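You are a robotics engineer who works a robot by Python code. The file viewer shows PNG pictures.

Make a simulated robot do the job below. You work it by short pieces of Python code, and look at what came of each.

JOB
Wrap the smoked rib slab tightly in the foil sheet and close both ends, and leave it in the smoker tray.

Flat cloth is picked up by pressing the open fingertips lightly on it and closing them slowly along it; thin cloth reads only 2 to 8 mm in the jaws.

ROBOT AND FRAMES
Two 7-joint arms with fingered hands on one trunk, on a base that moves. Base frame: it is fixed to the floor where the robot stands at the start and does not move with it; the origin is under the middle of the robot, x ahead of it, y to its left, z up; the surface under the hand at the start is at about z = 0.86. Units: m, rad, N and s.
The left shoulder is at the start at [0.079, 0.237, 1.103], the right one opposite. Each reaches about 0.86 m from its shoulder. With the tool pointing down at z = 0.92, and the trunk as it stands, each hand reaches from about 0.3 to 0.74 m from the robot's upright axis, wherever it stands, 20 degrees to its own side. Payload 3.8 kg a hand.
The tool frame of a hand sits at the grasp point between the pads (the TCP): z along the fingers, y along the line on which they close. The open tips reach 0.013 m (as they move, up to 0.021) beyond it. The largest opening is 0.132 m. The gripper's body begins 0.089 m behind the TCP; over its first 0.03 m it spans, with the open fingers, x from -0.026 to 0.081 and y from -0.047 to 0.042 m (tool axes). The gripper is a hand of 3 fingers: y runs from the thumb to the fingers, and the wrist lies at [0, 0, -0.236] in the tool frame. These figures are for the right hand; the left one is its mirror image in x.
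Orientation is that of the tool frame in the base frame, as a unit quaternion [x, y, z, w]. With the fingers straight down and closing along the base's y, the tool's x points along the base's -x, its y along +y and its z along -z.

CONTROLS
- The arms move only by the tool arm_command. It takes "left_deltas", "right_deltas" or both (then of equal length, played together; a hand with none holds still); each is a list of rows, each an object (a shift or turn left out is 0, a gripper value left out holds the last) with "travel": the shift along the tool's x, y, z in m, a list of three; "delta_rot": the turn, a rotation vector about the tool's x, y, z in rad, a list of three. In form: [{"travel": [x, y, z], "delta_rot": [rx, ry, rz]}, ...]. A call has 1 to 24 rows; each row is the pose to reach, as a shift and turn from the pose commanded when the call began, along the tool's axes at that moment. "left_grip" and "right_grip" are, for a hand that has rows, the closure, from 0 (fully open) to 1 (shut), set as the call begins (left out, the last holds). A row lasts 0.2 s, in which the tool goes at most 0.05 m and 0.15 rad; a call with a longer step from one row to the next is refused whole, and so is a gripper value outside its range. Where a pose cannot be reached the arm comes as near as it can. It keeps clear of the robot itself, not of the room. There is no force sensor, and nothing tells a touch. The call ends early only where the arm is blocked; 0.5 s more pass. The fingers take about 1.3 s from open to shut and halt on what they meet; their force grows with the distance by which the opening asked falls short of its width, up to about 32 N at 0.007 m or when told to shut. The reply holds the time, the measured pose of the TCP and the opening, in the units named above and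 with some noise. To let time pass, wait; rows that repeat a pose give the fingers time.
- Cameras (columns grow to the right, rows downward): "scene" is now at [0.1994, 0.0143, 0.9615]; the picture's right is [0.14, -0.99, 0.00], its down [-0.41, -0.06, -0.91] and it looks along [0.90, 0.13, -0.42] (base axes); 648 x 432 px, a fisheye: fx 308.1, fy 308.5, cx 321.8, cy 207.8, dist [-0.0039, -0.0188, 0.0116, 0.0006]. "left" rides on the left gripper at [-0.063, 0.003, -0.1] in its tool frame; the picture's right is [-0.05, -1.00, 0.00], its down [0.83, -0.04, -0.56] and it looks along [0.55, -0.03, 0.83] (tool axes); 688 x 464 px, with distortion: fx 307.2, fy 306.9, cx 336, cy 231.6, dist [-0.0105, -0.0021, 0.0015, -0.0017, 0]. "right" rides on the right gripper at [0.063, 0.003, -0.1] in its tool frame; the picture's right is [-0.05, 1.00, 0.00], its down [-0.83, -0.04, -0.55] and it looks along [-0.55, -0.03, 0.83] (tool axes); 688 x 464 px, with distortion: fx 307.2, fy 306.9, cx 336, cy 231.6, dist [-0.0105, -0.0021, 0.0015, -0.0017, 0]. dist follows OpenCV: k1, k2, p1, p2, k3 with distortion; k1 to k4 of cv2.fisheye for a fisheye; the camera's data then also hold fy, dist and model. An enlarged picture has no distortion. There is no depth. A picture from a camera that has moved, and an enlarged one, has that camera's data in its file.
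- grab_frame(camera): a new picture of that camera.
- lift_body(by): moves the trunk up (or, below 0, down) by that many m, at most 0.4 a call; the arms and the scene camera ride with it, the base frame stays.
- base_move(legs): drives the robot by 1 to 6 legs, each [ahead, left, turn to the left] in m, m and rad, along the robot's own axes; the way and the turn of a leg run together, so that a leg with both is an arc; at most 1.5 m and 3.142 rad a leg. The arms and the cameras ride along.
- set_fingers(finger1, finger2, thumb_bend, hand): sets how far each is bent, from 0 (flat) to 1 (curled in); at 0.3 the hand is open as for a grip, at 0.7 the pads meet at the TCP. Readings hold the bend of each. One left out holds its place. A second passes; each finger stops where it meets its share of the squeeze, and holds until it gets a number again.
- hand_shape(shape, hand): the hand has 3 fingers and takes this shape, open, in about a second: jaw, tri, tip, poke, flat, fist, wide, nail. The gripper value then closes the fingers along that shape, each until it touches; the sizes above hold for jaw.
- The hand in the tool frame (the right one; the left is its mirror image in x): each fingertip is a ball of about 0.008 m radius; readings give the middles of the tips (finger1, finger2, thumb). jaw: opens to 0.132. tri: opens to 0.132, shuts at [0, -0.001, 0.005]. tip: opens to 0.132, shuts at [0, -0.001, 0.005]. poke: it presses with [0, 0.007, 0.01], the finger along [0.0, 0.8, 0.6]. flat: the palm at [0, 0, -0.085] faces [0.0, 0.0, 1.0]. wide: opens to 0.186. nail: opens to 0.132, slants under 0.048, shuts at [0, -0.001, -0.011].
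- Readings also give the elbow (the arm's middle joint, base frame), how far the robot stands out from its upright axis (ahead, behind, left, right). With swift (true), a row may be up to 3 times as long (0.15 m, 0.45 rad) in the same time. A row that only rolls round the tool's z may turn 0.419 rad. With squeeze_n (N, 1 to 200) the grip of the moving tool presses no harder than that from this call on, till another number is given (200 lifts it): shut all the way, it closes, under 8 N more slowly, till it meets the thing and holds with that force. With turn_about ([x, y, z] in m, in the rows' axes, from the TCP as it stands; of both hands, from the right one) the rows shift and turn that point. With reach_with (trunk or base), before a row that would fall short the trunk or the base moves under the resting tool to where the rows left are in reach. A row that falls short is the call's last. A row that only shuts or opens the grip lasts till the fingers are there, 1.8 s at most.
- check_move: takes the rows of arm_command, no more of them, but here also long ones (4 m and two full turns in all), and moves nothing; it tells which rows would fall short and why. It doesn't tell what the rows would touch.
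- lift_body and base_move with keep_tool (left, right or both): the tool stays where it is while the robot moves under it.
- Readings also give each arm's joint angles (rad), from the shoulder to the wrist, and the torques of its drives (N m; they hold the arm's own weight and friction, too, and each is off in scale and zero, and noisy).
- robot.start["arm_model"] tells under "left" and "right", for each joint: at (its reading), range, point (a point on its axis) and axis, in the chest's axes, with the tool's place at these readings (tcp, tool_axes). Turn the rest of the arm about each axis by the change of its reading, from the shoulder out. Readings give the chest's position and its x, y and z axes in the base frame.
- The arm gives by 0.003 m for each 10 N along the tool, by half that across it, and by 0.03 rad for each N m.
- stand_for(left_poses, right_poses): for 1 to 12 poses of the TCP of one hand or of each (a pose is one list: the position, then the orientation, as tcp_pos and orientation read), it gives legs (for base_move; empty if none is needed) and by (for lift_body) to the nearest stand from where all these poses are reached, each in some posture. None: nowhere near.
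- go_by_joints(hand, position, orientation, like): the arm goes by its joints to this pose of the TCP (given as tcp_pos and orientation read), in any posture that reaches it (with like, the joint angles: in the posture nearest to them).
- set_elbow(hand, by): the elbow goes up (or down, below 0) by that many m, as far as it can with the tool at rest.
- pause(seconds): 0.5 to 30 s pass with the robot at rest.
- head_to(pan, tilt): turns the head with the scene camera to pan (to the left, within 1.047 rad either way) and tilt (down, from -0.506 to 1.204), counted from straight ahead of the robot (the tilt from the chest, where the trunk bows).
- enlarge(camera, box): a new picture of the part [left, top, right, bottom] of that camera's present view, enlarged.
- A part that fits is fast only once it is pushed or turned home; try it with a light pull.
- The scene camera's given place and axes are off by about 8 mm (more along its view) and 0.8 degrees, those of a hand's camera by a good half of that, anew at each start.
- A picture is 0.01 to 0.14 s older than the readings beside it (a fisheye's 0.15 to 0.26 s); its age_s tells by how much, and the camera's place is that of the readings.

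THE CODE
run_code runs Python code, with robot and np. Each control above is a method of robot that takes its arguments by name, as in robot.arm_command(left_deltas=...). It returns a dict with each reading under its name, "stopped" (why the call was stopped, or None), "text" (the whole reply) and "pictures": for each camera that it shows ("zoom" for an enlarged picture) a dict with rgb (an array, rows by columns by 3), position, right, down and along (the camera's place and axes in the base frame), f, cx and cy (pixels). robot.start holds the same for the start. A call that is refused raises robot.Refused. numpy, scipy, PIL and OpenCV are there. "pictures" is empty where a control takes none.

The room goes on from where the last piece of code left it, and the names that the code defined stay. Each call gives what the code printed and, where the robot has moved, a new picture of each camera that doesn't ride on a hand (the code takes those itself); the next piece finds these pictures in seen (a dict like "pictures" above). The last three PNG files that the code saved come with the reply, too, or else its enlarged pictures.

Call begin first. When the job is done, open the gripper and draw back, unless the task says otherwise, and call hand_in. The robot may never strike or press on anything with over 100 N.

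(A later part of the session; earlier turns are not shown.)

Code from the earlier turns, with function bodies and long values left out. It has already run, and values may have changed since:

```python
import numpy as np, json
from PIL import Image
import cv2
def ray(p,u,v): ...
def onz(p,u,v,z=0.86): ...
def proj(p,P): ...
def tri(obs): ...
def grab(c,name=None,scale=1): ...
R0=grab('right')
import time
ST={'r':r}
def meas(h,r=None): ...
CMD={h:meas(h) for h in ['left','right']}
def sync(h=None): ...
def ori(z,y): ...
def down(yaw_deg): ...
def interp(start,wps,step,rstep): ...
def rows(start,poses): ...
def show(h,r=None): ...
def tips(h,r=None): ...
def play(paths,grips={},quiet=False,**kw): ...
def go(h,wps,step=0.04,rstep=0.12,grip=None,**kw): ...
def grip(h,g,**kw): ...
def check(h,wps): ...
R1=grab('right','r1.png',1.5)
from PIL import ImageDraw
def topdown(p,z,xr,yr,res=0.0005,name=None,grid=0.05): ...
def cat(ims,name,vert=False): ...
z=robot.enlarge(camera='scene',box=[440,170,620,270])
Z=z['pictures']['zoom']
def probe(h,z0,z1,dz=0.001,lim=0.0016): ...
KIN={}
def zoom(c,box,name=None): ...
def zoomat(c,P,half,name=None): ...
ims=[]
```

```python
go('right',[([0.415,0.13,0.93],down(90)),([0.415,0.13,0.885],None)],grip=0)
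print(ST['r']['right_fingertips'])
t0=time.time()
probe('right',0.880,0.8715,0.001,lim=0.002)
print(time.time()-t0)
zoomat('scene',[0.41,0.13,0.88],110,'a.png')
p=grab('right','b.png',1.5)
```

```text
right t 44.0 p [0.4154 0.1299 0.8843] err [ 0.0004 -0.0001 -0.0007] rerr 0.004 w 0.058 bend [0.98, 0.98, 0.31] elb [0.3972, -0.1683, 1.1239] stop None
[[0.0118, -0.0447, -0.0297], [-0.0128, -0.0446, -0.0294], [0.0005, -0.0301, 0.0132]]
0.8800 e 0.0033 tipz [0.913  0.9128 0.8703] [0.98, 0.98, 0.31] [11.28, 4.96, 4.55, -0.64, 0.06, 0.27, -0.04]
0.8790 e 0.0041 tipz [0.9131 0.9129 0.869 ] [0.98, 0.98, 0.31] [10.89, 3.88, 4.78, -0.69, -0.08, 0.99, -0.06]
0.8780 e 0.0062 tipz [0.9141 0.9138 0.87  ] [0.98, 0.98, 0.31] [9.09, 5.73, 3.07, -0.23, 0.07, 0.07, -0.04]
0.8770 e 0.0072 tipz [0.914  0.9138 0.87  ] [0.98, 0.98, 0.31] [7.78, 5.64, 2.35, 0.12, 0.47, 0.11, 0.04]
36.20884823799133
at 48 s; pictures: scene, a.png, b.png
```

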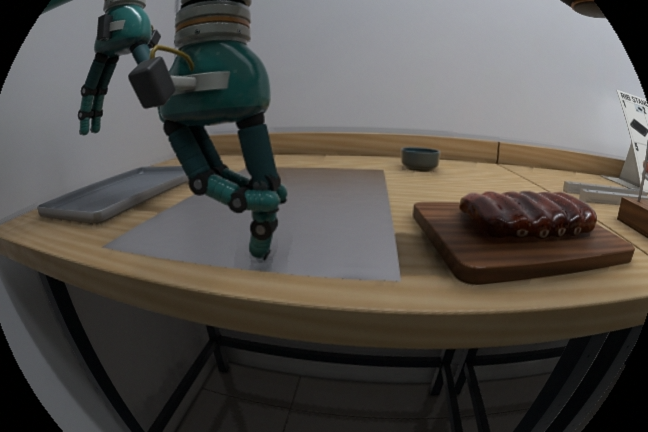

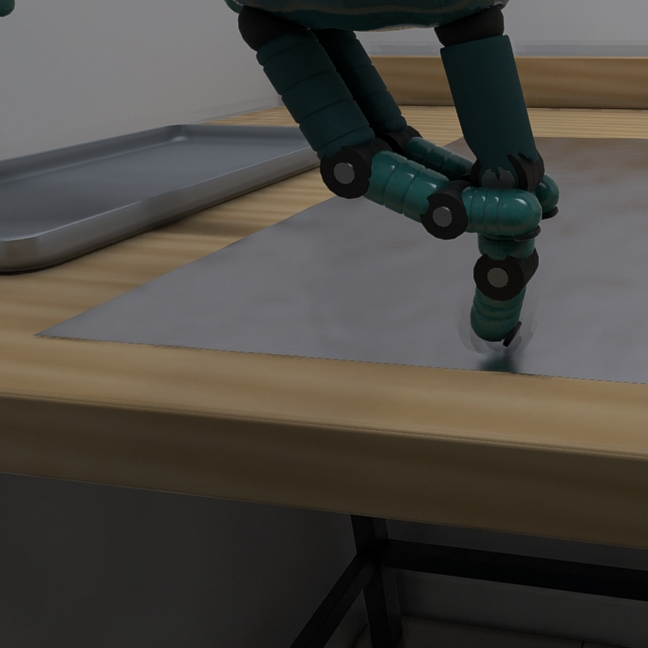

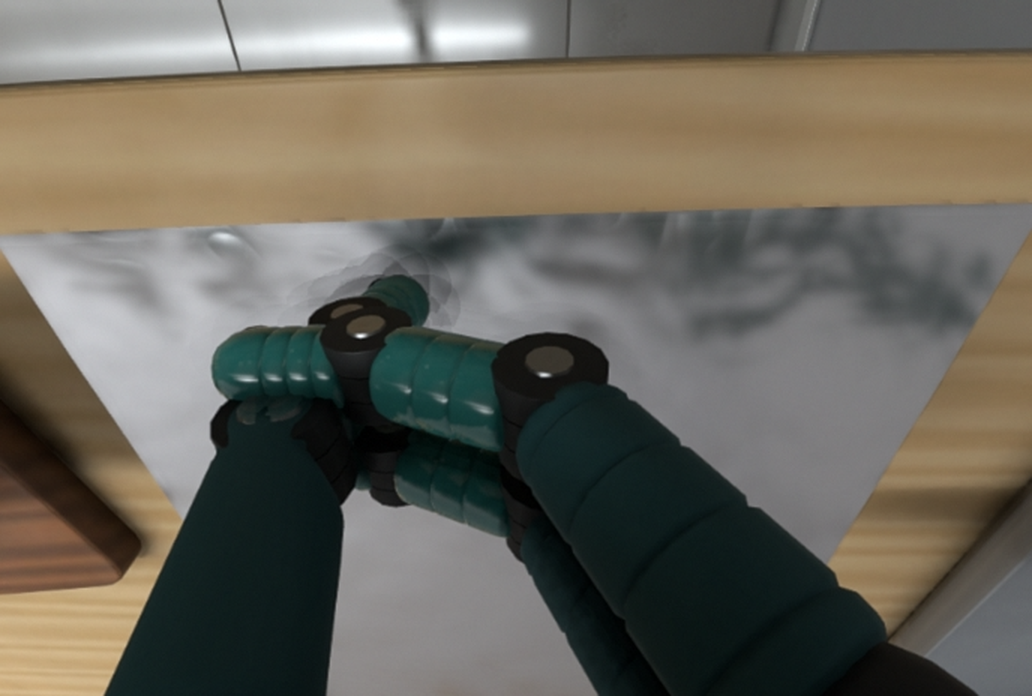

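```python
t0=time.time()
go('right',[([0.43,0.13,0.96],None)])
def fs(h='right'):
    r=ST['r'];print(r[h+'_shape'],r[h+'_grip_width'],r[h+'_bend'],r[h+'_fingertips'],r['stopped'])
fs()
ST['r']=robot.set_fingers(finger1=0.1,finger2=0.1,thumb_bend=0.5,hand='right');fs()
print(ST['r']['text'][:300])
ST['r']=robot.pause(seconds=0.5);fs()
zoomat('scene',[0.43,0.13,1.0],110,'a.png')
print(time.time()-t0)
```

```text
right t 50.7 p [0.4301 0.1328 0.9601] err [0.0001 0.0028 0.0001] rerr 0.003 w 0.0577 bend [0.97, 0.97, 0.32] elb [0.3898, -0.1613, 1.1648] stop None
jaw 0.0577 [0.97, 0.97, 0.32] [[0.0118, -0.0447, -0.0297], [-0.0128, -0.0446, -0.0294], [-0.0005, -0.0272, 0.0126]] None
fingers 0.0337 [0.98, 0.98, 0.68] [[0.0126, -0.0438, -0.0318], [-0.0123, -0.044, -0.0324], [-0.0003, -0.0144, 0.0052]] None
t: 52.1
left_tcp_pos: [0.5054, 0.3181, 0.9877]
left_orientation: [0.0, 1.0, 0.001, 0.0]
left_grip_width: 0.132
left_shape: jaw
left_bend: [0.3, 0.3, 0.3]
left_fingertips: [[-0.0119, 0.0742, 0.0051], [0.0118, 0.0737, 0.0056], [0.0011, -0.0748, 0.0041]]
left_joint angles: [1.588, 1.368, -0.759, 1.717,
fingers 0.0337 [0.99, 0.99, 0.64] [[0.0121, -0.0457, -0.0333], [-0.0121, -0.0463, -0.034], [0.0001, -0.0151, 0.001]] None
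37.500916957855225
at 53 s; pictures: scene, a.png
```

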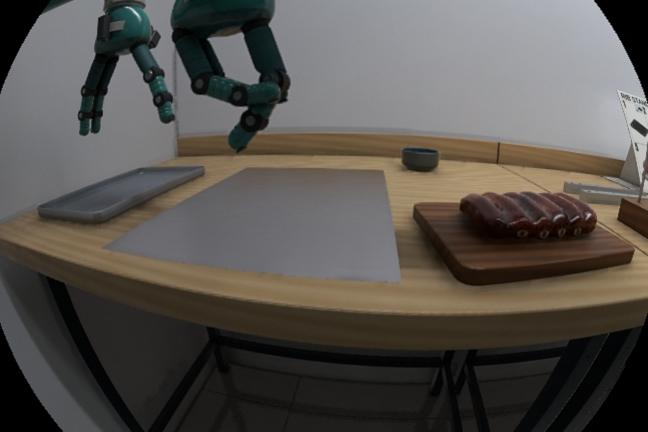

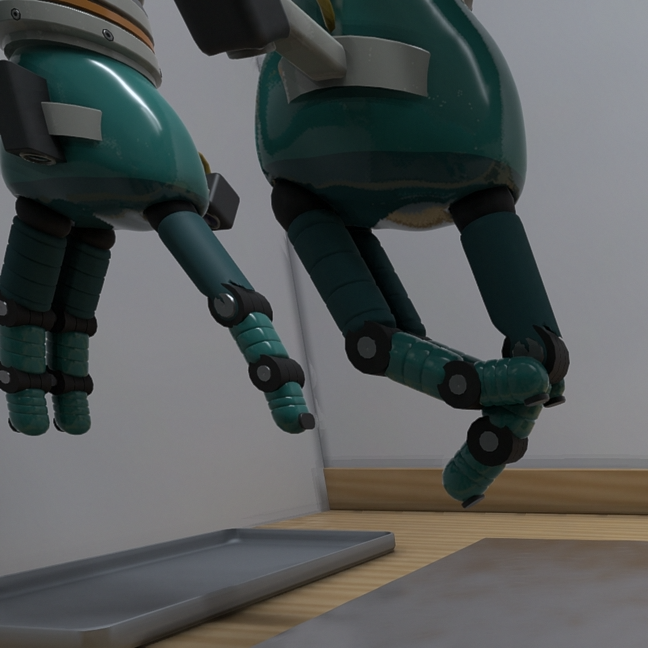

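```python
t0=time.time()
ims=[]
for s in ['fist','poke']:
    ST['r']=robot.hand_shape(shape=s,hand='right');fs()
    ST['r']=robot.pause(seconds=0.5);fs()
    ims.append(zoomat('scene',[0.43,0.13,1.0],110)['rgb'])
cat(ims,'a.png')
print(time.time()-t0)
```

```text
fist 0.0 [1.0, 1.0, 0.94] [[0.0127, -0.0347, -0.0756], [-0.012, -0.036, -0.0771], [0.0003, 0.0113, -0.0047]] None
fist 0.0 [1.0, 1.0, 0.95] [[0.0122, -0.0349, -0.0767], [-0.0128, -0.035, -0.0779], [0.0002, 0.0121, -0.0086]] None
poke 0.0 [0.97, 0.97, 1.0] [[0.012, -0.0157, -0.0429], [-0.012, -0.0149, -0.0439], [0.0002, 0.0422, -0.0218]] None
poke 0.0 [0.97, 0.97, 1.0] [[0.0123, -0.014, -0.0426], [-0.0122, -0.0132, -0.0436], [0.0002, 0.0422, -0.0218]] None
17.881394147872925
at 57 s; pictures: scene, a.png
```

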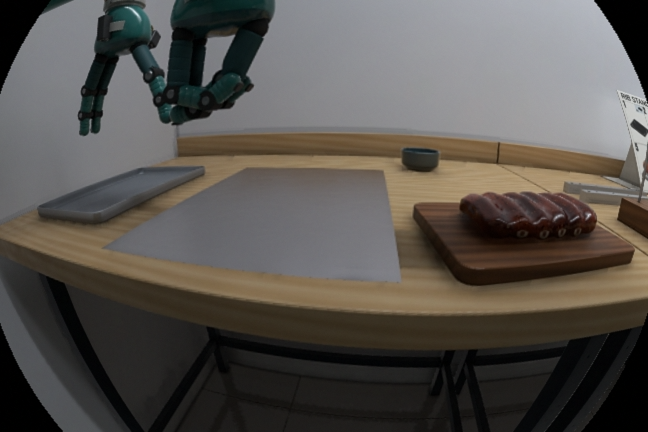

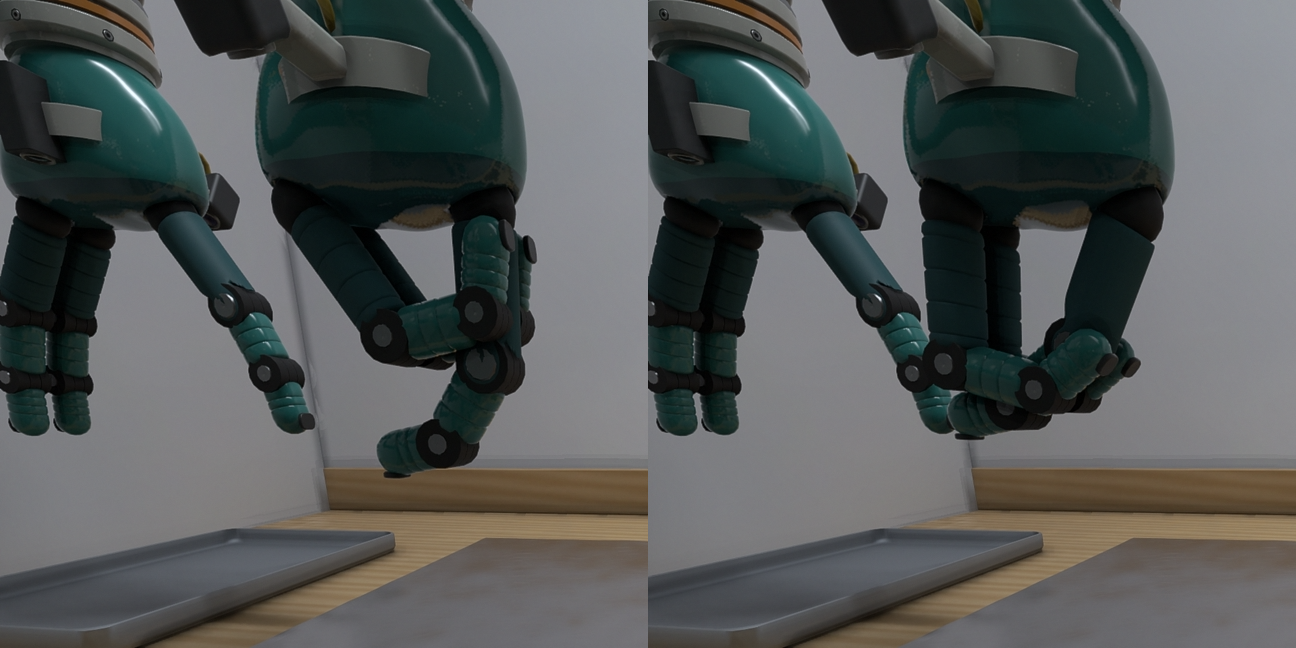

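```python
t0=time.time()
ims=[]
ST['r']=robot.hand_shape(shape='fist',hand='right');fs()
ST['r']=robot.set_fingers(thumb_bend=0.0,hand='right');fs()
ST['r']=robot.pause(seconds=0.5);fs()
ims.append(zoomat('scene',[0.43,0.13,1.0],110)['rgb'])
if ST['r']['right_fingertips'][2][1]<-0.06:
    ST['r']=robot.set_fingers(finger1=0.3,finger2=0.3,hand='right');fs()
    ST['r']=robot.pause(seconds=0.5);fs()
    ims.append(zoomat('scene',[0.43,0.13,1.0],110)['rgb'])
cat(ims,'a.png')
print(time.time()-t0)
```

```text
fist 0.0 [1.0, 1.0, 1.0] [[0.0121, -0.0375, -0.076], [-0.0122, -0.0362, -0.0785], [0.0003, 0.0221, -0.0113]] None
fingers 0.0784 [1.0, 1.0, 0.26] [[0.0122, -0.0377, -0.0771], [-0.0117, -0.0344, -0.0805], [-0.0001, -0.0062, 0.0112]] None
fingers 0.079 [1.0, 1.0, 0.18] [[0.0121, -0.0383, -0.0765], [-0.0121, -0.0341, -0.0835], [-0.0006, -0.0171, 0.0132]] None
10.889813899993896
at 60 s; pictures: scene, a.png
```

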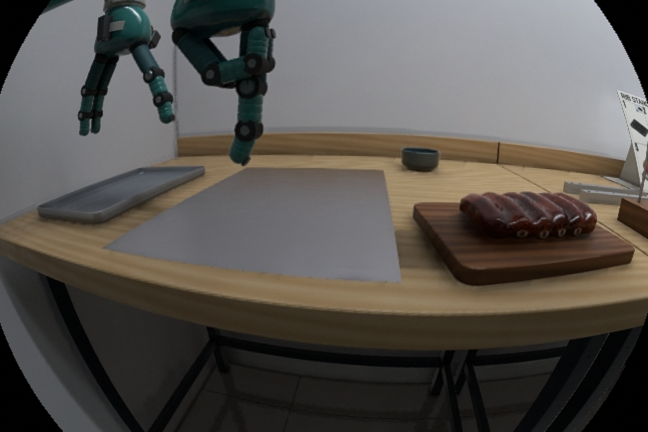

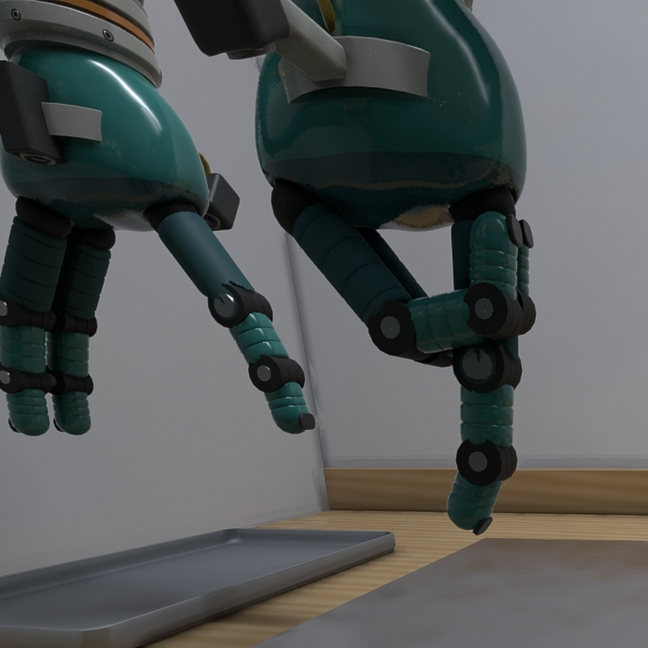

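```python
t0=time.time()
ims=[]
def snap():
    ims.append(Image.fromarray(zoomat('scene',[0.43,0.13,0.99],80)['rgb']).resize((400,400)))
ST['r']=robot.set_fingers(thumb_bend=1.0,hand='right');fs()
ST['r']=robot.pause(seconds=0.5);fs();snap()
for b in [0.9,0.8,0.7]:
    ST['r']=robot.set_fingers(finger1=b,finger2=b,hand='right');fs()
    ST['r']=robot.pause(seconds=0.5);fs();snap()
cat(ims,'a.png')
print(time.time()-t0)
```

```text
fingers 0.0815 [1.0, 1.0, 0.32] [[0.0118, -0.0356, -0.0823], [-0.0119, -0.033, -0.0847], [0.0005, 0.0066, 0.0038]] None
fingers 0.0787 [1.0, 1.0, 1.0] [[0.0118, -0.0356, -0.0823], [-0.0119, -0.033, -0.0847], [0.0007, 0.0146, -0.0032]] None
fingers 0.0731 [1.0, 1.0, 1.0] [[0.0121, -0.0443, -0.0695], [-0.0121, -0.043, -0.0737], [-0.0001, 0.0268, -0.0205]] None
fingers 0.071 [1.0, 1.0, 1.0] [[0.0121, -0.0443, -0.0695], [-0.0122, -0.0431, -0.073], [0.0001, 0.029, -0.0269]] None
fingers 0.068 [1.0, 1.0, 1.0] [[0.0118, -0.0496, -0.066], [-0.012, -0.0464, -0.0711], [-0.0006, 0.0291, -0.0426]] None
fingers 0.0677 [1.0, 1.0, 1.0] [[0.0117, -0.0504, -0.0645], [-0.0121, -0.0469, -0.0688], [0.0001, 0.0272, -0.0407]] None
fingers 0.0682 [1.0, 1.0, 1.0] [[0.0118, -0.0524, -0.0634], [-0.0122, -0.0487, -0.0673], [-0.0001, 0.0267, -0.0412]] None
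fingers 0.0688 [1.0, 1.0, 1.0] [[0.012, -0.0528, -0.0622], [-0.012, -0.0506, -0.0676], [-0.0005, 0.0279, -0.0426]] None
31.842979192733765
at 67 s; pictures: scene, a.png
```

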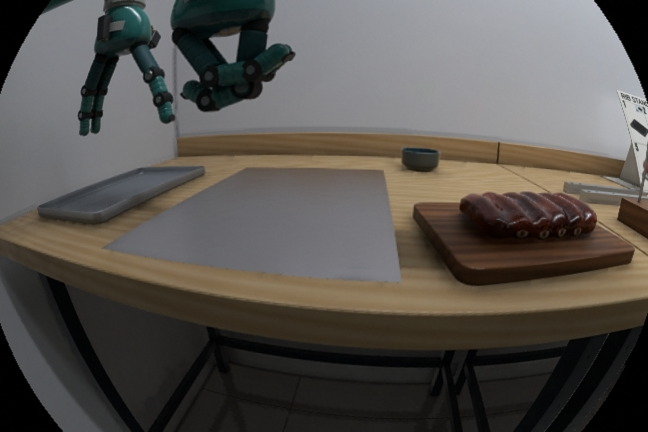

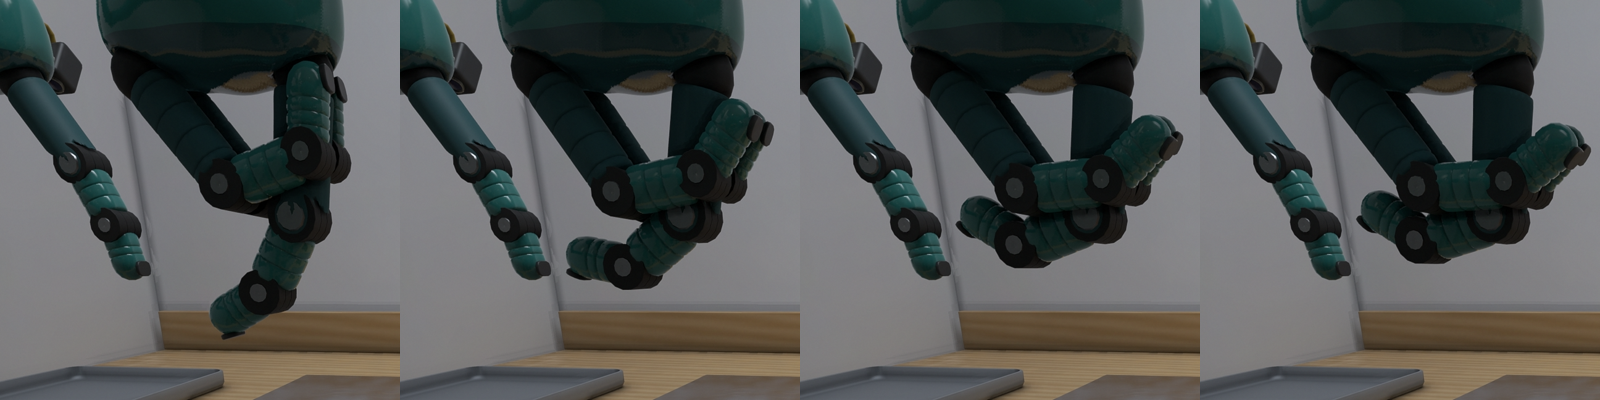

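```python
t0=time.time()
ims=[]
ST['r']=robot.hand_shape(shape='flat',hand='right');fs();snap()
ST['r']=robot.pause(seconds=1.0);fs();snap()
ST['r']=robot.pause(seconds=1.0);fs();snap()
cat(ims,'a.png')
print(time.time()-t0)
```

```text
flat 0.1265 [1.0, 1.0, 0.31] [[0.0123, -0.0568, -0.0433], [-0.0116, -0.0571, -0.0405], [0.0004, 0.0054, 0.0072]] None
flat 0.1265 [1.0, 1.0, 0.31] [[0.0117, -0.0569, -0.0391], [-0.0116, -0.0571, -0.0405], [-0.0004, 0.0034, 0.0082]] None
flat 0.1265 [1.0, 1.0, 0.3] [[0.0117, -0.0569, -0.0391], [-0.0116, -0.0571, -0.0405], [-0.0004, 0.0034, 0.0082]] None
19.896942615509033
at 70 s; pictures: scene, a.png
```

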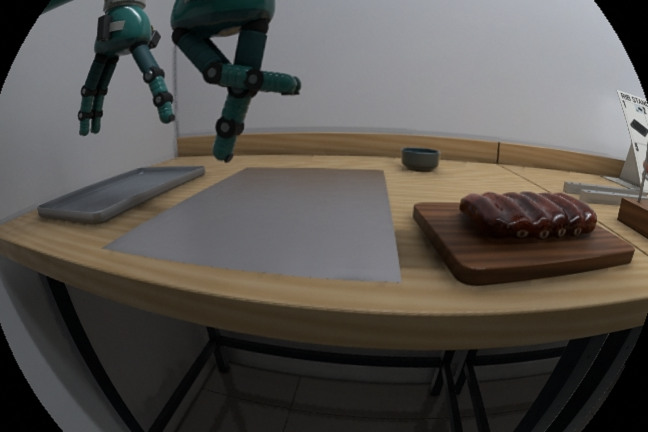

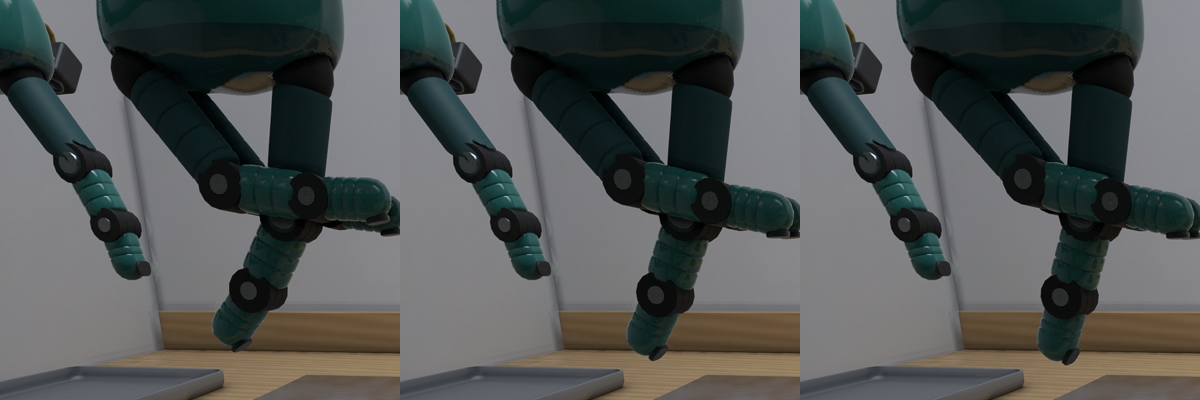

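```python
t0=time.time()
ims=[]
ST['r']=robot.hand_shape(shape='poke',hand='right');fs()
ST['r']=robot.pause(seconds=0.5);fs();snap()
ST['r']=robot.hand_shape(shape='flat',hand='right');fs();snap()
ST['r']=robot.pause(seconds=0.5);fs();snap()
cat(ims,'a.png')
print(time.time()-t0)
```

```text
poke 0.0 [1.0, 1.0, 0.33] [[0.0118, -0.0288, -0.0731], [-0.012, -0.0293, -0.0731], [-0.0003, 0.025, -0.0038]] None
poke 0.0 [1.0, 1.0, 0.33] [[0.0122, -0.0268, -0.0723], [-0.0116, -0.0263, -0.0728], [-0.0001, 0.0261, -0.0072]] None
flat 0.1262 [0.83, 0.82, 0.16] [[0.0119, -0.0273, -0.0027], [-0.0124, -0.0263, -0.0018], [0.0004, 0.0249, -0.0001]] None
flat 0.1262 [0.82, 0.79, 0.16] [[0.0114, -0.0247, -0.0011], [-0.0125, -0.0226, 0.0023], [0.0004, 0.0249, -0.0001]] None
19.755364894866943
at 73 s; pictures: scene, a.png
```

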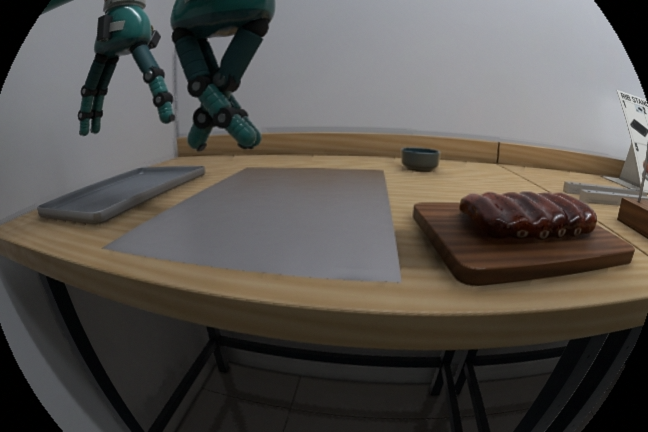

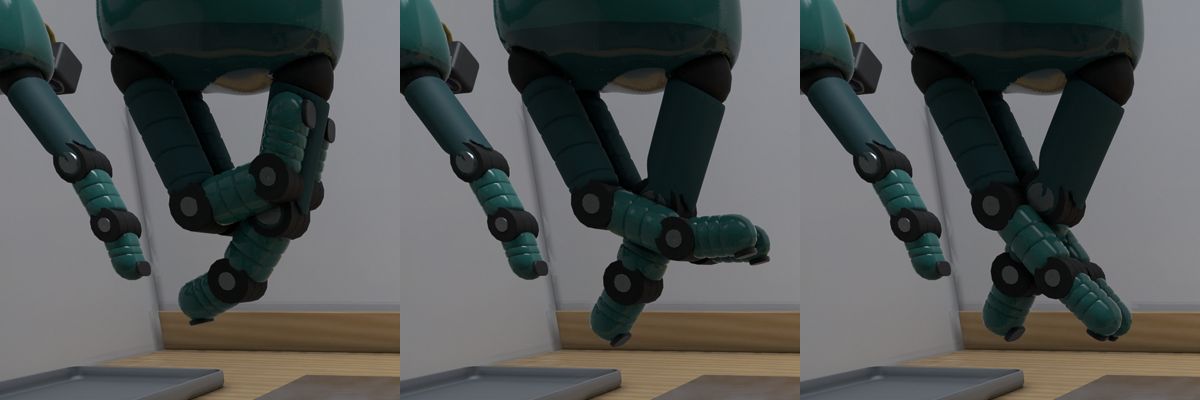

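```python
t0=time.time()
ims=[]
for i in range(2):
    ST['r']=robot.pause(seconds=1.0);fs();snap()
cat(ims,'a.png')
print(time.time()-t0)
```

```text
flat 0.1262 [0.81, 0.79, 0.16] [[0.0117, -0.0253, 0.0], [-0.0125, -0.0226, 0.0023], [0.0004, 0.0249, -0.0001]] None
flat 0.1262 [0.8, 0.79, 0.17] [[0.0127, -0.0237, 0.0011], [-0.0125, -0.0226, 0.0023], [0.0003, 0.0261, -0.0003]] None
11.60681700706482
at 75 s; pictures: scene, a.png
```

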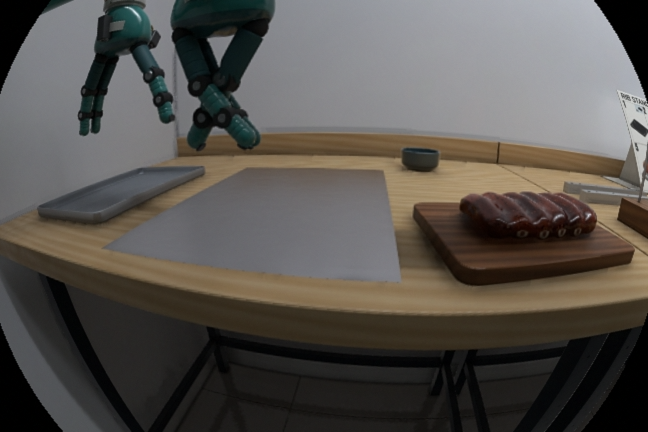

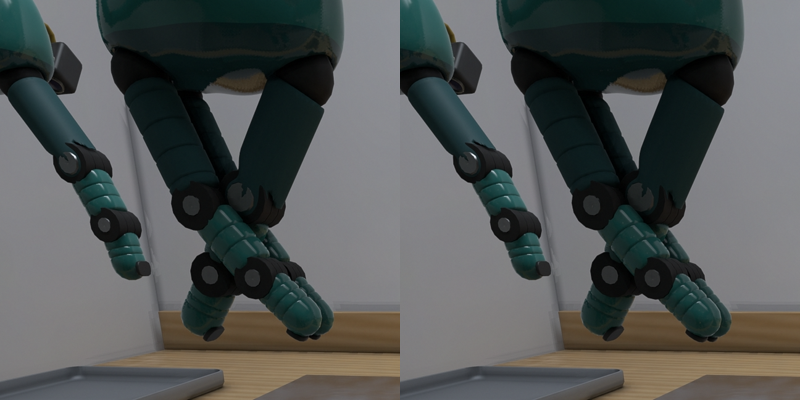

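```python
t0=time.time()
ims=[]
ST['r']=robot.hand_shape(shape='wide',hand='right');fs();snap()
ST['r']=robot.pause(seconds=1.0);fs();snap()
cat(ims,'a.png')
print(time.time()-t0)
```

```text
wide 0.0002 [0.76, 0.76, 0.31] [[0.012, -0.0129, 0.0049], [-0.0126, -0.0122, 0.0052], [0.0005, 0.031, -0.0073]] None
wide 0.0002 [0.76, 0.76, 0.32] [[0.012, -0.0129, 0.0049], [-0.0126, -0.0122, 0.0052], [-0.0004, 0.0308, -0.0081]] None
12.639155864715576
at 78 s; pictures: scene, a.png
```

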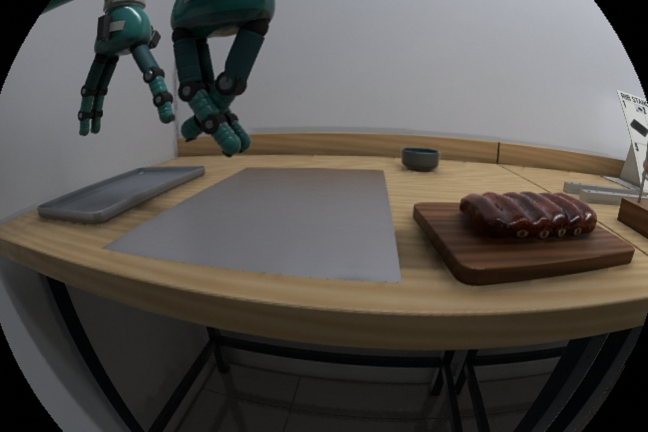

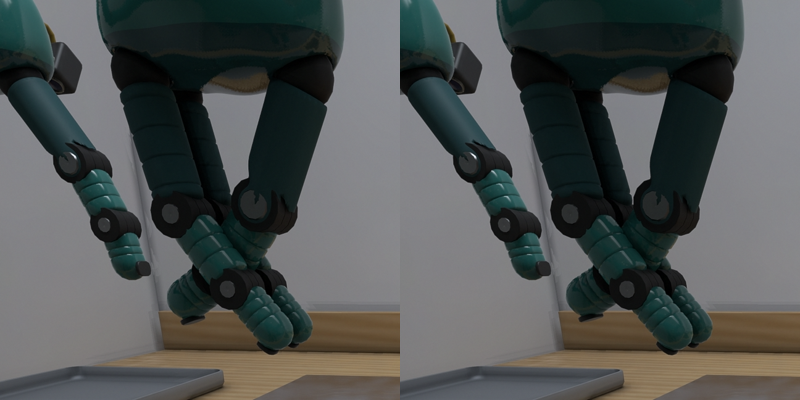

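```python
t0=time.time()
ims=[]
def free():
    t=np.array(ST['r']['right_fingertips']);return t[0,1]>0.05 and t[1,1]>0.05 and t[2,1]<-0.05
for i in range(2):
    ST['r']=robot.hand_shape(shape='flat',hand='right');fs();snap()
    ST['r']=robot.hand_shape(shape='wide',hand='right');fs();snap()
    if free(): break
cat(ims,'a.png')
print(time.time()-t0)
```

```text
flat 0.0002 [0.56, 0.56, 0.16] [[0.0112, 0.0233, 0.0163], [-0.0122, 0.0226, 0.0165], [0.0004, 0.0202, 0.0024]] None
wide 0.1765 [0.06, 0.07, 0.0] [[0.0117, 0.0985, -0.0089], [-0.0119, 0.0984, -0.0089], [-0.0006, -0.0969, -0.0111]] None
15.926833152770996
at 82 s; pictures: scene, a.png
```

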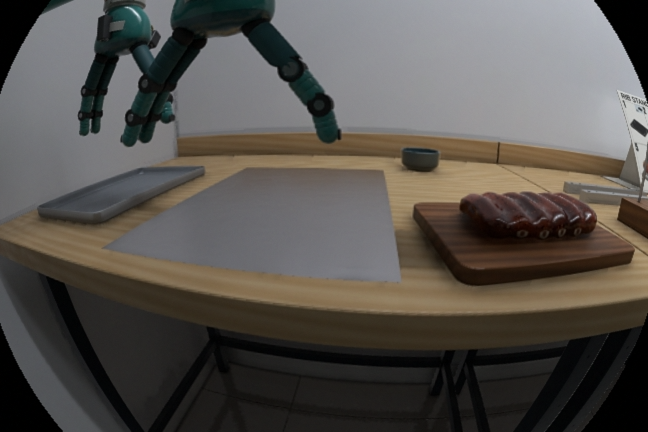

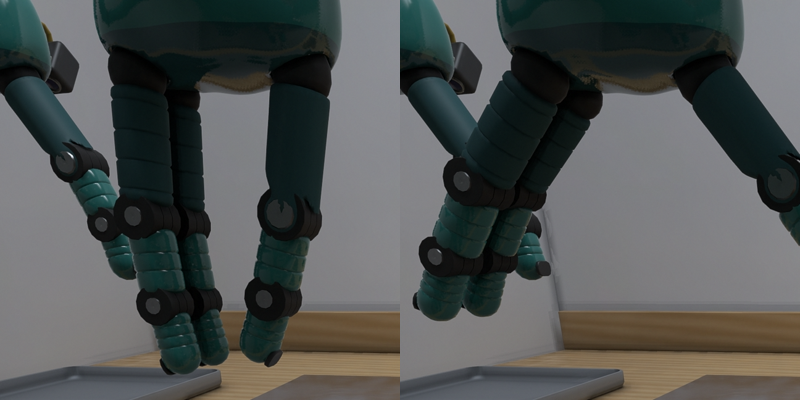

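```python
t0=time.time()
ST['r']=robot.hand_shape(shape='jaw',hand='right');fs()
go('right',[([0.415,0.13,0.92],down(90))],grip=0);fs()
assert abs(ST['r']['right_grip_width']-0.132)<0.004
go('right',[([0.415,0.13,0.88],None)])
probe('right',0.877,0.871,0.0015,lim=0.002)
print(time.time()-t0)
zoomat('scene',[0.41,0.13,0.88],110,'a.png')
p=grab('right','b.png',1.5)
```

```text
jaw 0.1314 [0.29, 0.29, 0.17] [[0.0117, 0.0754, 0.0047], [-0.0118, 0.0755, 0.004], [-0.0001, -0.0759, 0.0045]] None
right t 83.8 p [0.4157 0.1293 0.921 ] err [ 0.0007 -0.0007  0.001 ] rerr 0.002 w 0.1315 bend [0.3, 0.3, 0.28] elb [0.3957, -0.1696, 1.1493] stop None
jaw 0.1315 [0.3, 0.3, 0.28] [[0.0117, 0.0754, 0.0047], [-0.0117, 0.0741, 0.0051], [-0.0007, -0.0758, 0.0045]] None
right t 84.5 p [0.4136 0.1297 0.8814] err [-0.0014 -0.0003  0.0014] rerr 0.000 w 0.1315 bend [0.3, 0.3, 0.28] elb [0.3964, -0.1681, 1.1251] stop None
0.8770 e -0.0009 tipz [0.8708 0.871  0.8716] [0.3, 0.3, 0.28] [12.71, 6.39, 6.94, 0.03, -0.03, 0.08, -0.03]
0.8755 e 0.0013 tipz [0.8716 0.8718 0.8721] [0.3, 0.3, 0.28] [12.43, 5.89, 6.69, 0.02, 0.03, 0.03, 0.0]
0.8740 e 0.0012 tipz [0.87   0.8702 0.8705] [0.3, 0.3, 0.28] [12.41, 6.15, 6.6, -0.04, -0.01, 0.07, 0.02]
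0.8725 e 0.0009 tipz [0.8681 0.8683 0.8689] [0.3, 0.3, 0.28] [12.73, 6.24, 6.74, -0.56, 0.09, -0.14, -0.05]
0.8710 e 0.0027 tipz [0.8684 0.8686 0.8692] [0.3, 0.3, 0.28] [11.31, 5.38, 5.88, 0.22, 0.19, -0.08, 0.03]
22.109657287597656
at 87 s; pictures: scene, a.png, b.png
```

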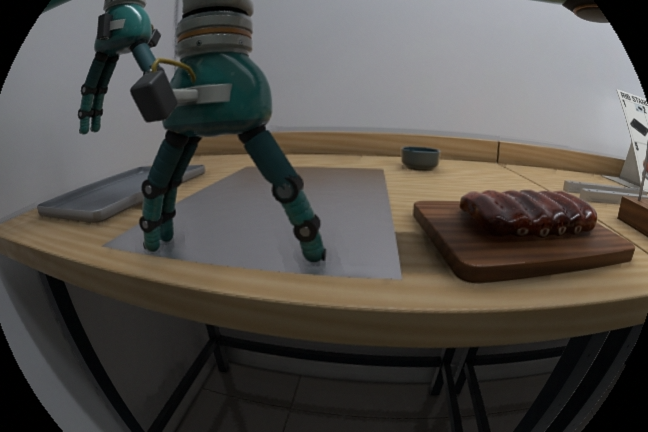

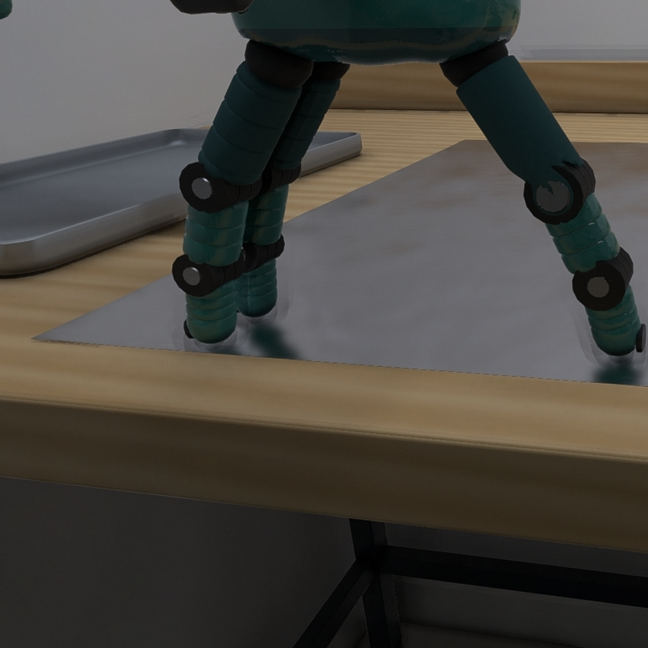

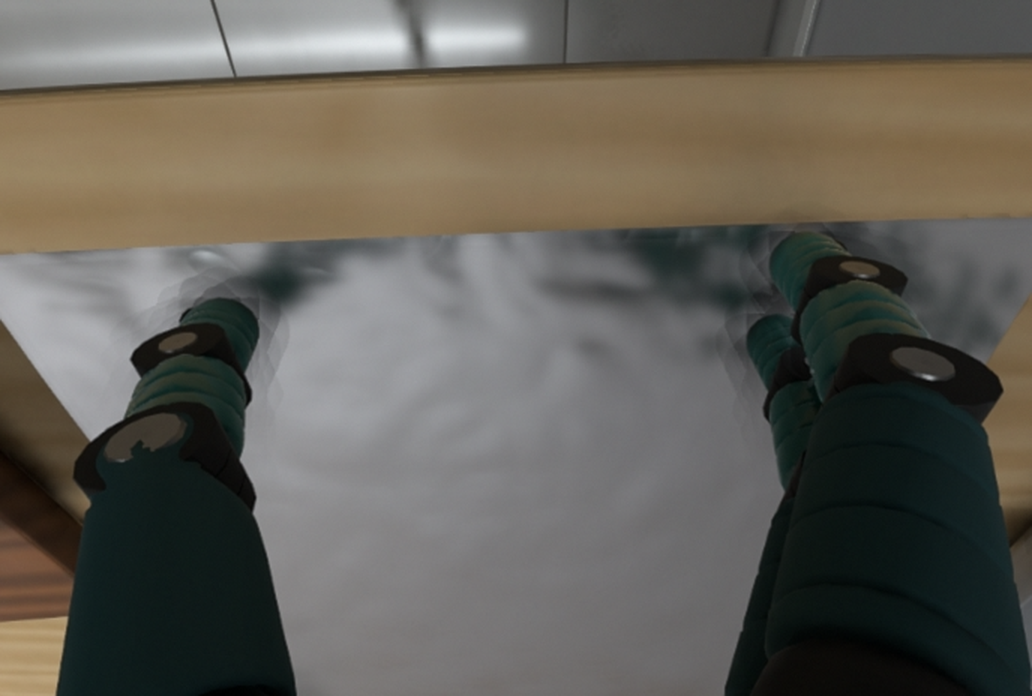

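```python
t0=time.time();ims=[]
for g in [0.06,0.12]:
    grip('right',g);fs()
    ims.append(zoomat('scene',[0.40,0.125,0.88],90)['rgb'])
cat(ims,'a.png')
p=grab('right','b.png',1.5)
print(time.time()-t0)
```

```text
right t 87.8 p [0.4155 0.1308 0.8785] err [0.0005 0.0008 0.0075] rerr 0.003 w 0.1045 bend [0.47, 0.47, 0.39] elb [0.3961, -0.1668, 1.1216] stop None
jaw 0.1045 [0.47, 0.47, 0.39] [[0.0123, 0.0448, 0.0095], [-0.0123, 0.0447, 0.01], [-0.0004, -0.0381, 0.0087]] None
right t 89.8 p [0.4149 0.1305 0.8717] err [-0.0001  0.0005  0.0007] rerr 0.002 w 0.1185 bend [0.35, 0.34, 0.34] elb [0.3994, -0.1696, 1.1186] stop None
jaw 0.1185 [0.35, 0.34, 0.34] [[0.0123, 0.0656, 0.005], [-0.012, 0.0666, 0.005], [-0.0003, -0.0675, 0.0039]] None
53.17240643501282
at 90 s; pictures: scene, a.png, b.png
```

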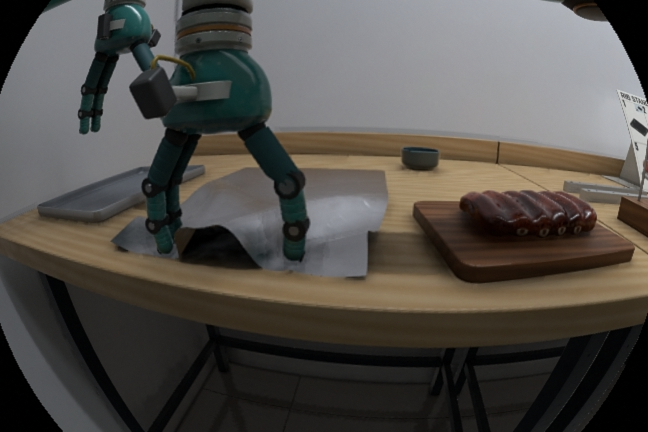

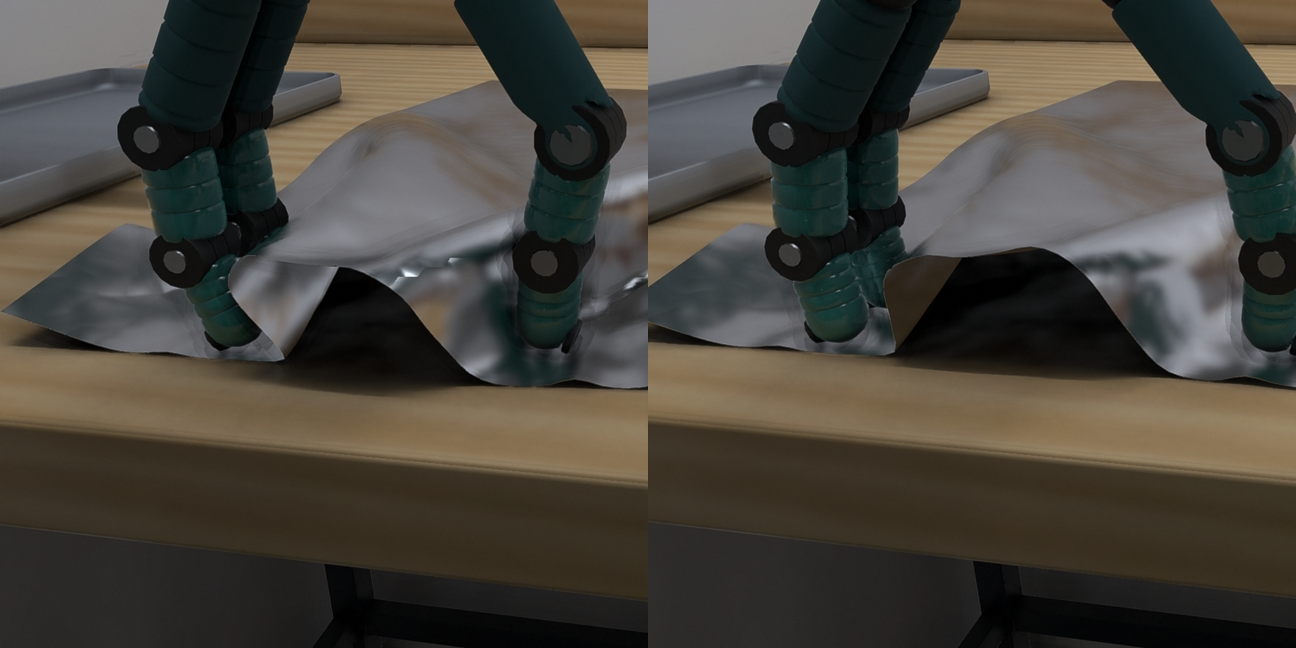

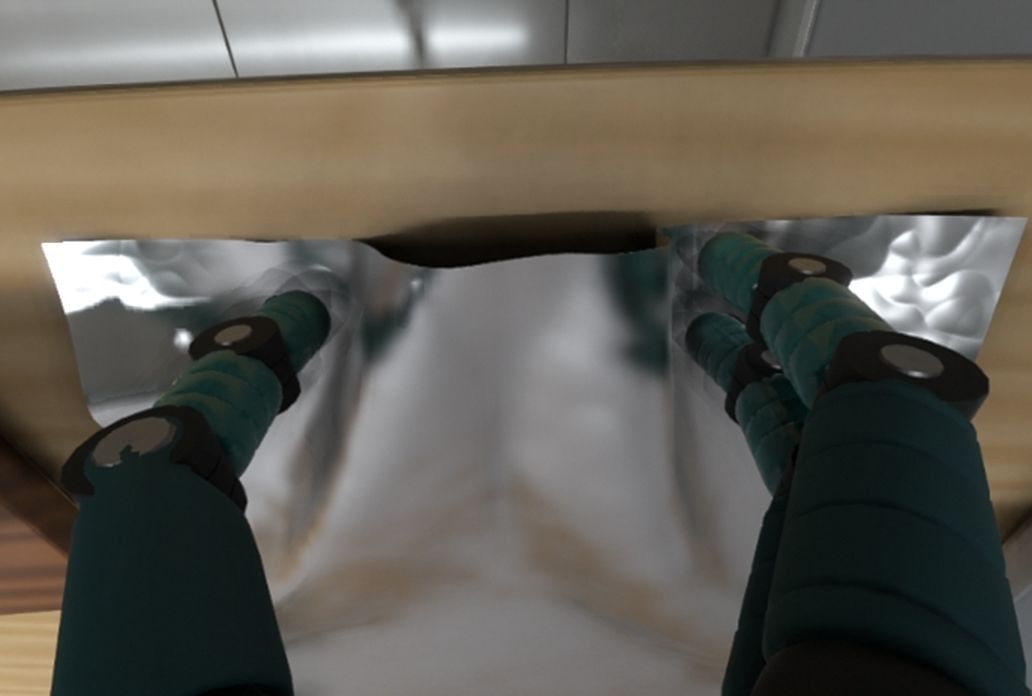

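```python
t0=time.time();ims=[]
grip('right',0.0);fs()
ims.append(zoomat('scene',[0.42,0.125,0.88],160)['rgb'])
go('right',([0.415,0.13,0.95],None))
ims.append(zoomat('scene',[0.42,0.125,0.88],160)['rgb'])
cat(ims,'a.png')
p=grab('right','b.png',1.5)
print(time.time()-t0)
```

```text
right t 91.5 p [0.4149 0.1308 0.8713] err [-0.0001  0.0008  0.0003] rerr 0.007 w 0.1314 bend [0.29, 0.3, 0.3] elb [0.3954, -0.1669, 1.1188] stop None
jaw 0.1314 [0.29, 0.3, 0.3] [[0.0115, 0.0749, 0.0051], [-0.0122, 0.0753, 0.005], [0.0002, -0.0767, 0.0029]] None
right t 92.9 p [0.4143 0.1317 0.9498] err [-0.0007  0.0017 -0.0002] rerr 0.003 w 0.1315 bend [0.29, 0.3, 0.29] elb [0.3939, -0.1667, 1.1595] stop None
42.17463684082031
at 93 s; pictures: scene, a.png, b.png
```

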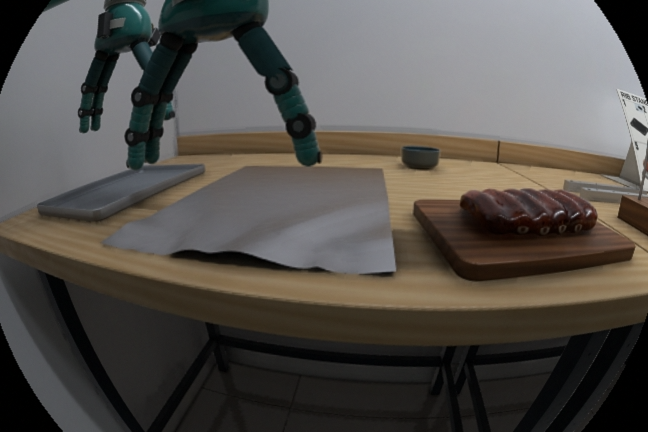

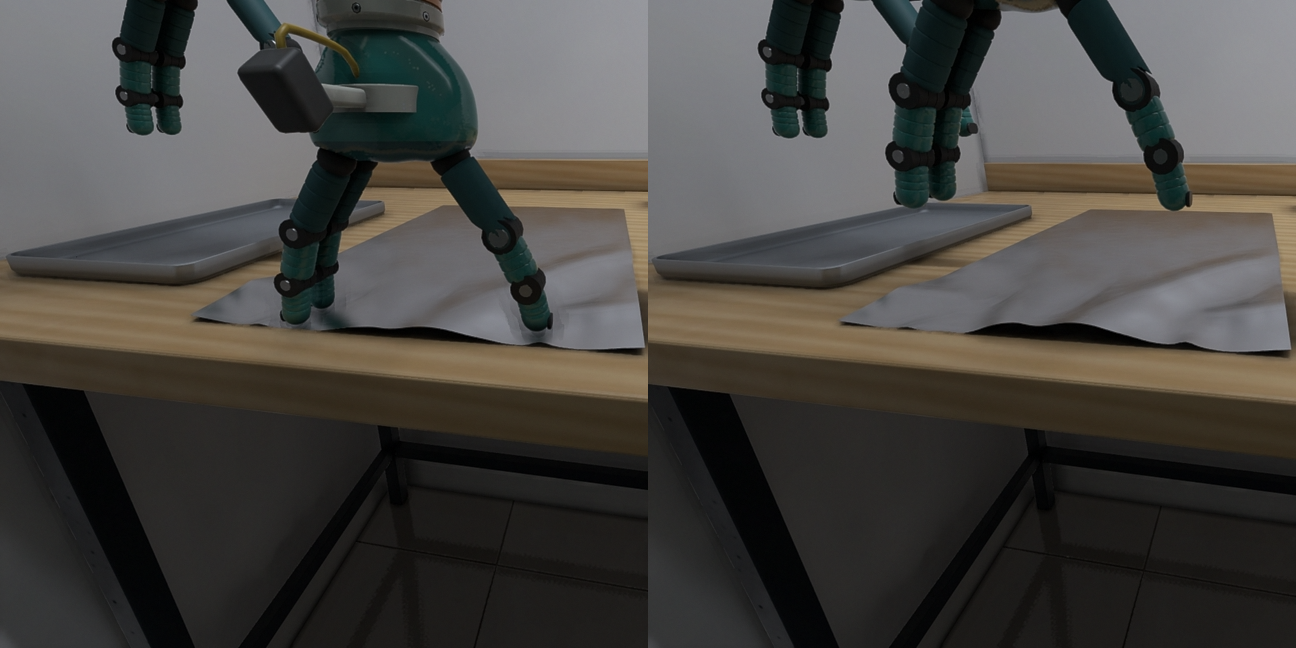

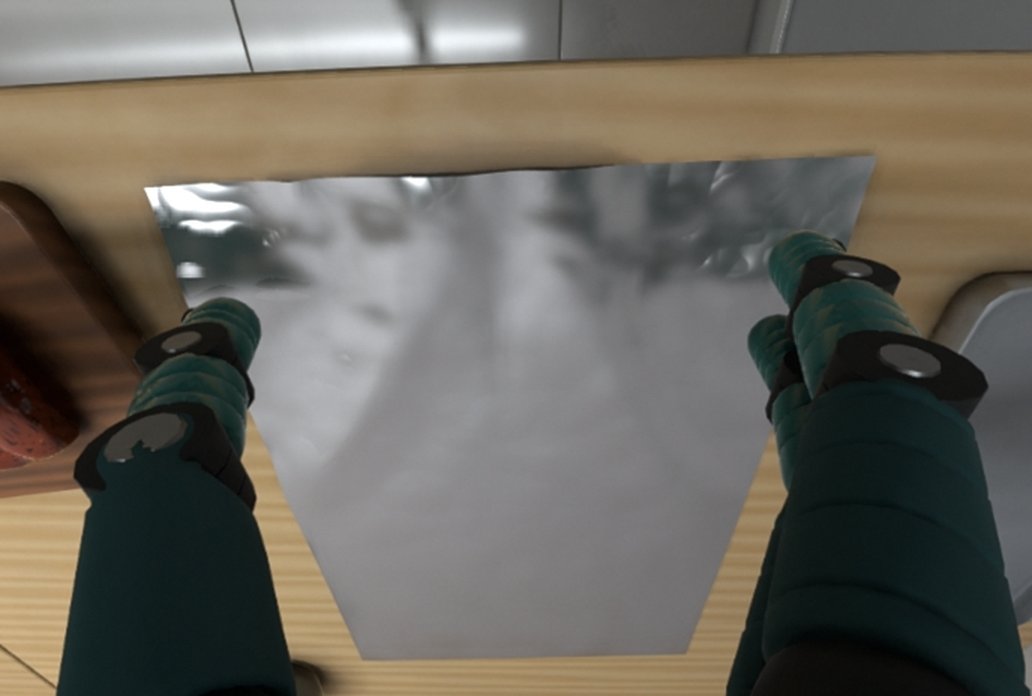

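```python
t0=time.time()
R2=p
check('left',[([0.45,0.32,1.04],down(0)),([0.42,0.30,1.04],down(-90))])
check('left',[([0.45,0.32,1.04],down(180)),([0.42,0.30,1.04],down(-90))])
def overlay_tips(p,h,name=None,scale=2):
    im=Image.fromarray(p['rgb']).resize((p['rgb'].shape[1]*scale,p['rgb'].shape[0]*scale),Image.LANCZOS);d=ImageDraw.Draw(im)
    for T in tips(h):
        v=T-np.array(p['position']);v/=np.linalg.norm(v);a=np.cross(v,[0.3,0.5,0.8]);a/=np.linalg.norm(a);b=np.cross(v,a)
        c=proj(p,[T+0.008*(np.cos(t)*a+np.sin(t)*b) for t in np.linspace(0,6.283,30)])
        d.line([tuple((q+0.5)*scale) for q in c],fill=(255,0,0))
    if name: im.save(name)
    return im
overlay_tips(grab('right'),'right').crop((100,200,1300,650)).save('a.png')
overlay_tips(grab('left'),'left').crop((100,200,1300,650)).save('b.png')
topdown(R2,0.861,(0.33,0.85),(-0.08,0.40),res=0.0006,name='c.png')
```

```text
left hand would fall short: row 7, 8 (row 7: joint 6, 7 at its end (1 is at the shoulder); short by 0.008 m and 0.367 rad; another posture of the arm reaches the last pose; with reach_with the robot looks for a place from which the rows are in reach)
left fingertips at the last pose, as now bent (base frame): [[0.408, 0.225, 1.034], [0.432, 0.225, 1.034], [0.42, 0.374, 1.035]]
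left hand would fall short: row 8 (row 8: joint 6, 7 at its end (1 is at the shoulder); short by 0.001 m and 0.716 rad; another posture of the arm reaches the last pose; with reach_with the robot looks for a place from which the rows are in reach)
left fingertips at the last pose, as now bent (base frame): [[0.408, 0.225, 1.034], [0.432, 0.225, 1.034], [0.42, 0.374, 1.035]]
at 93 s; pictures: scene, a.png, b.png, c.png
```

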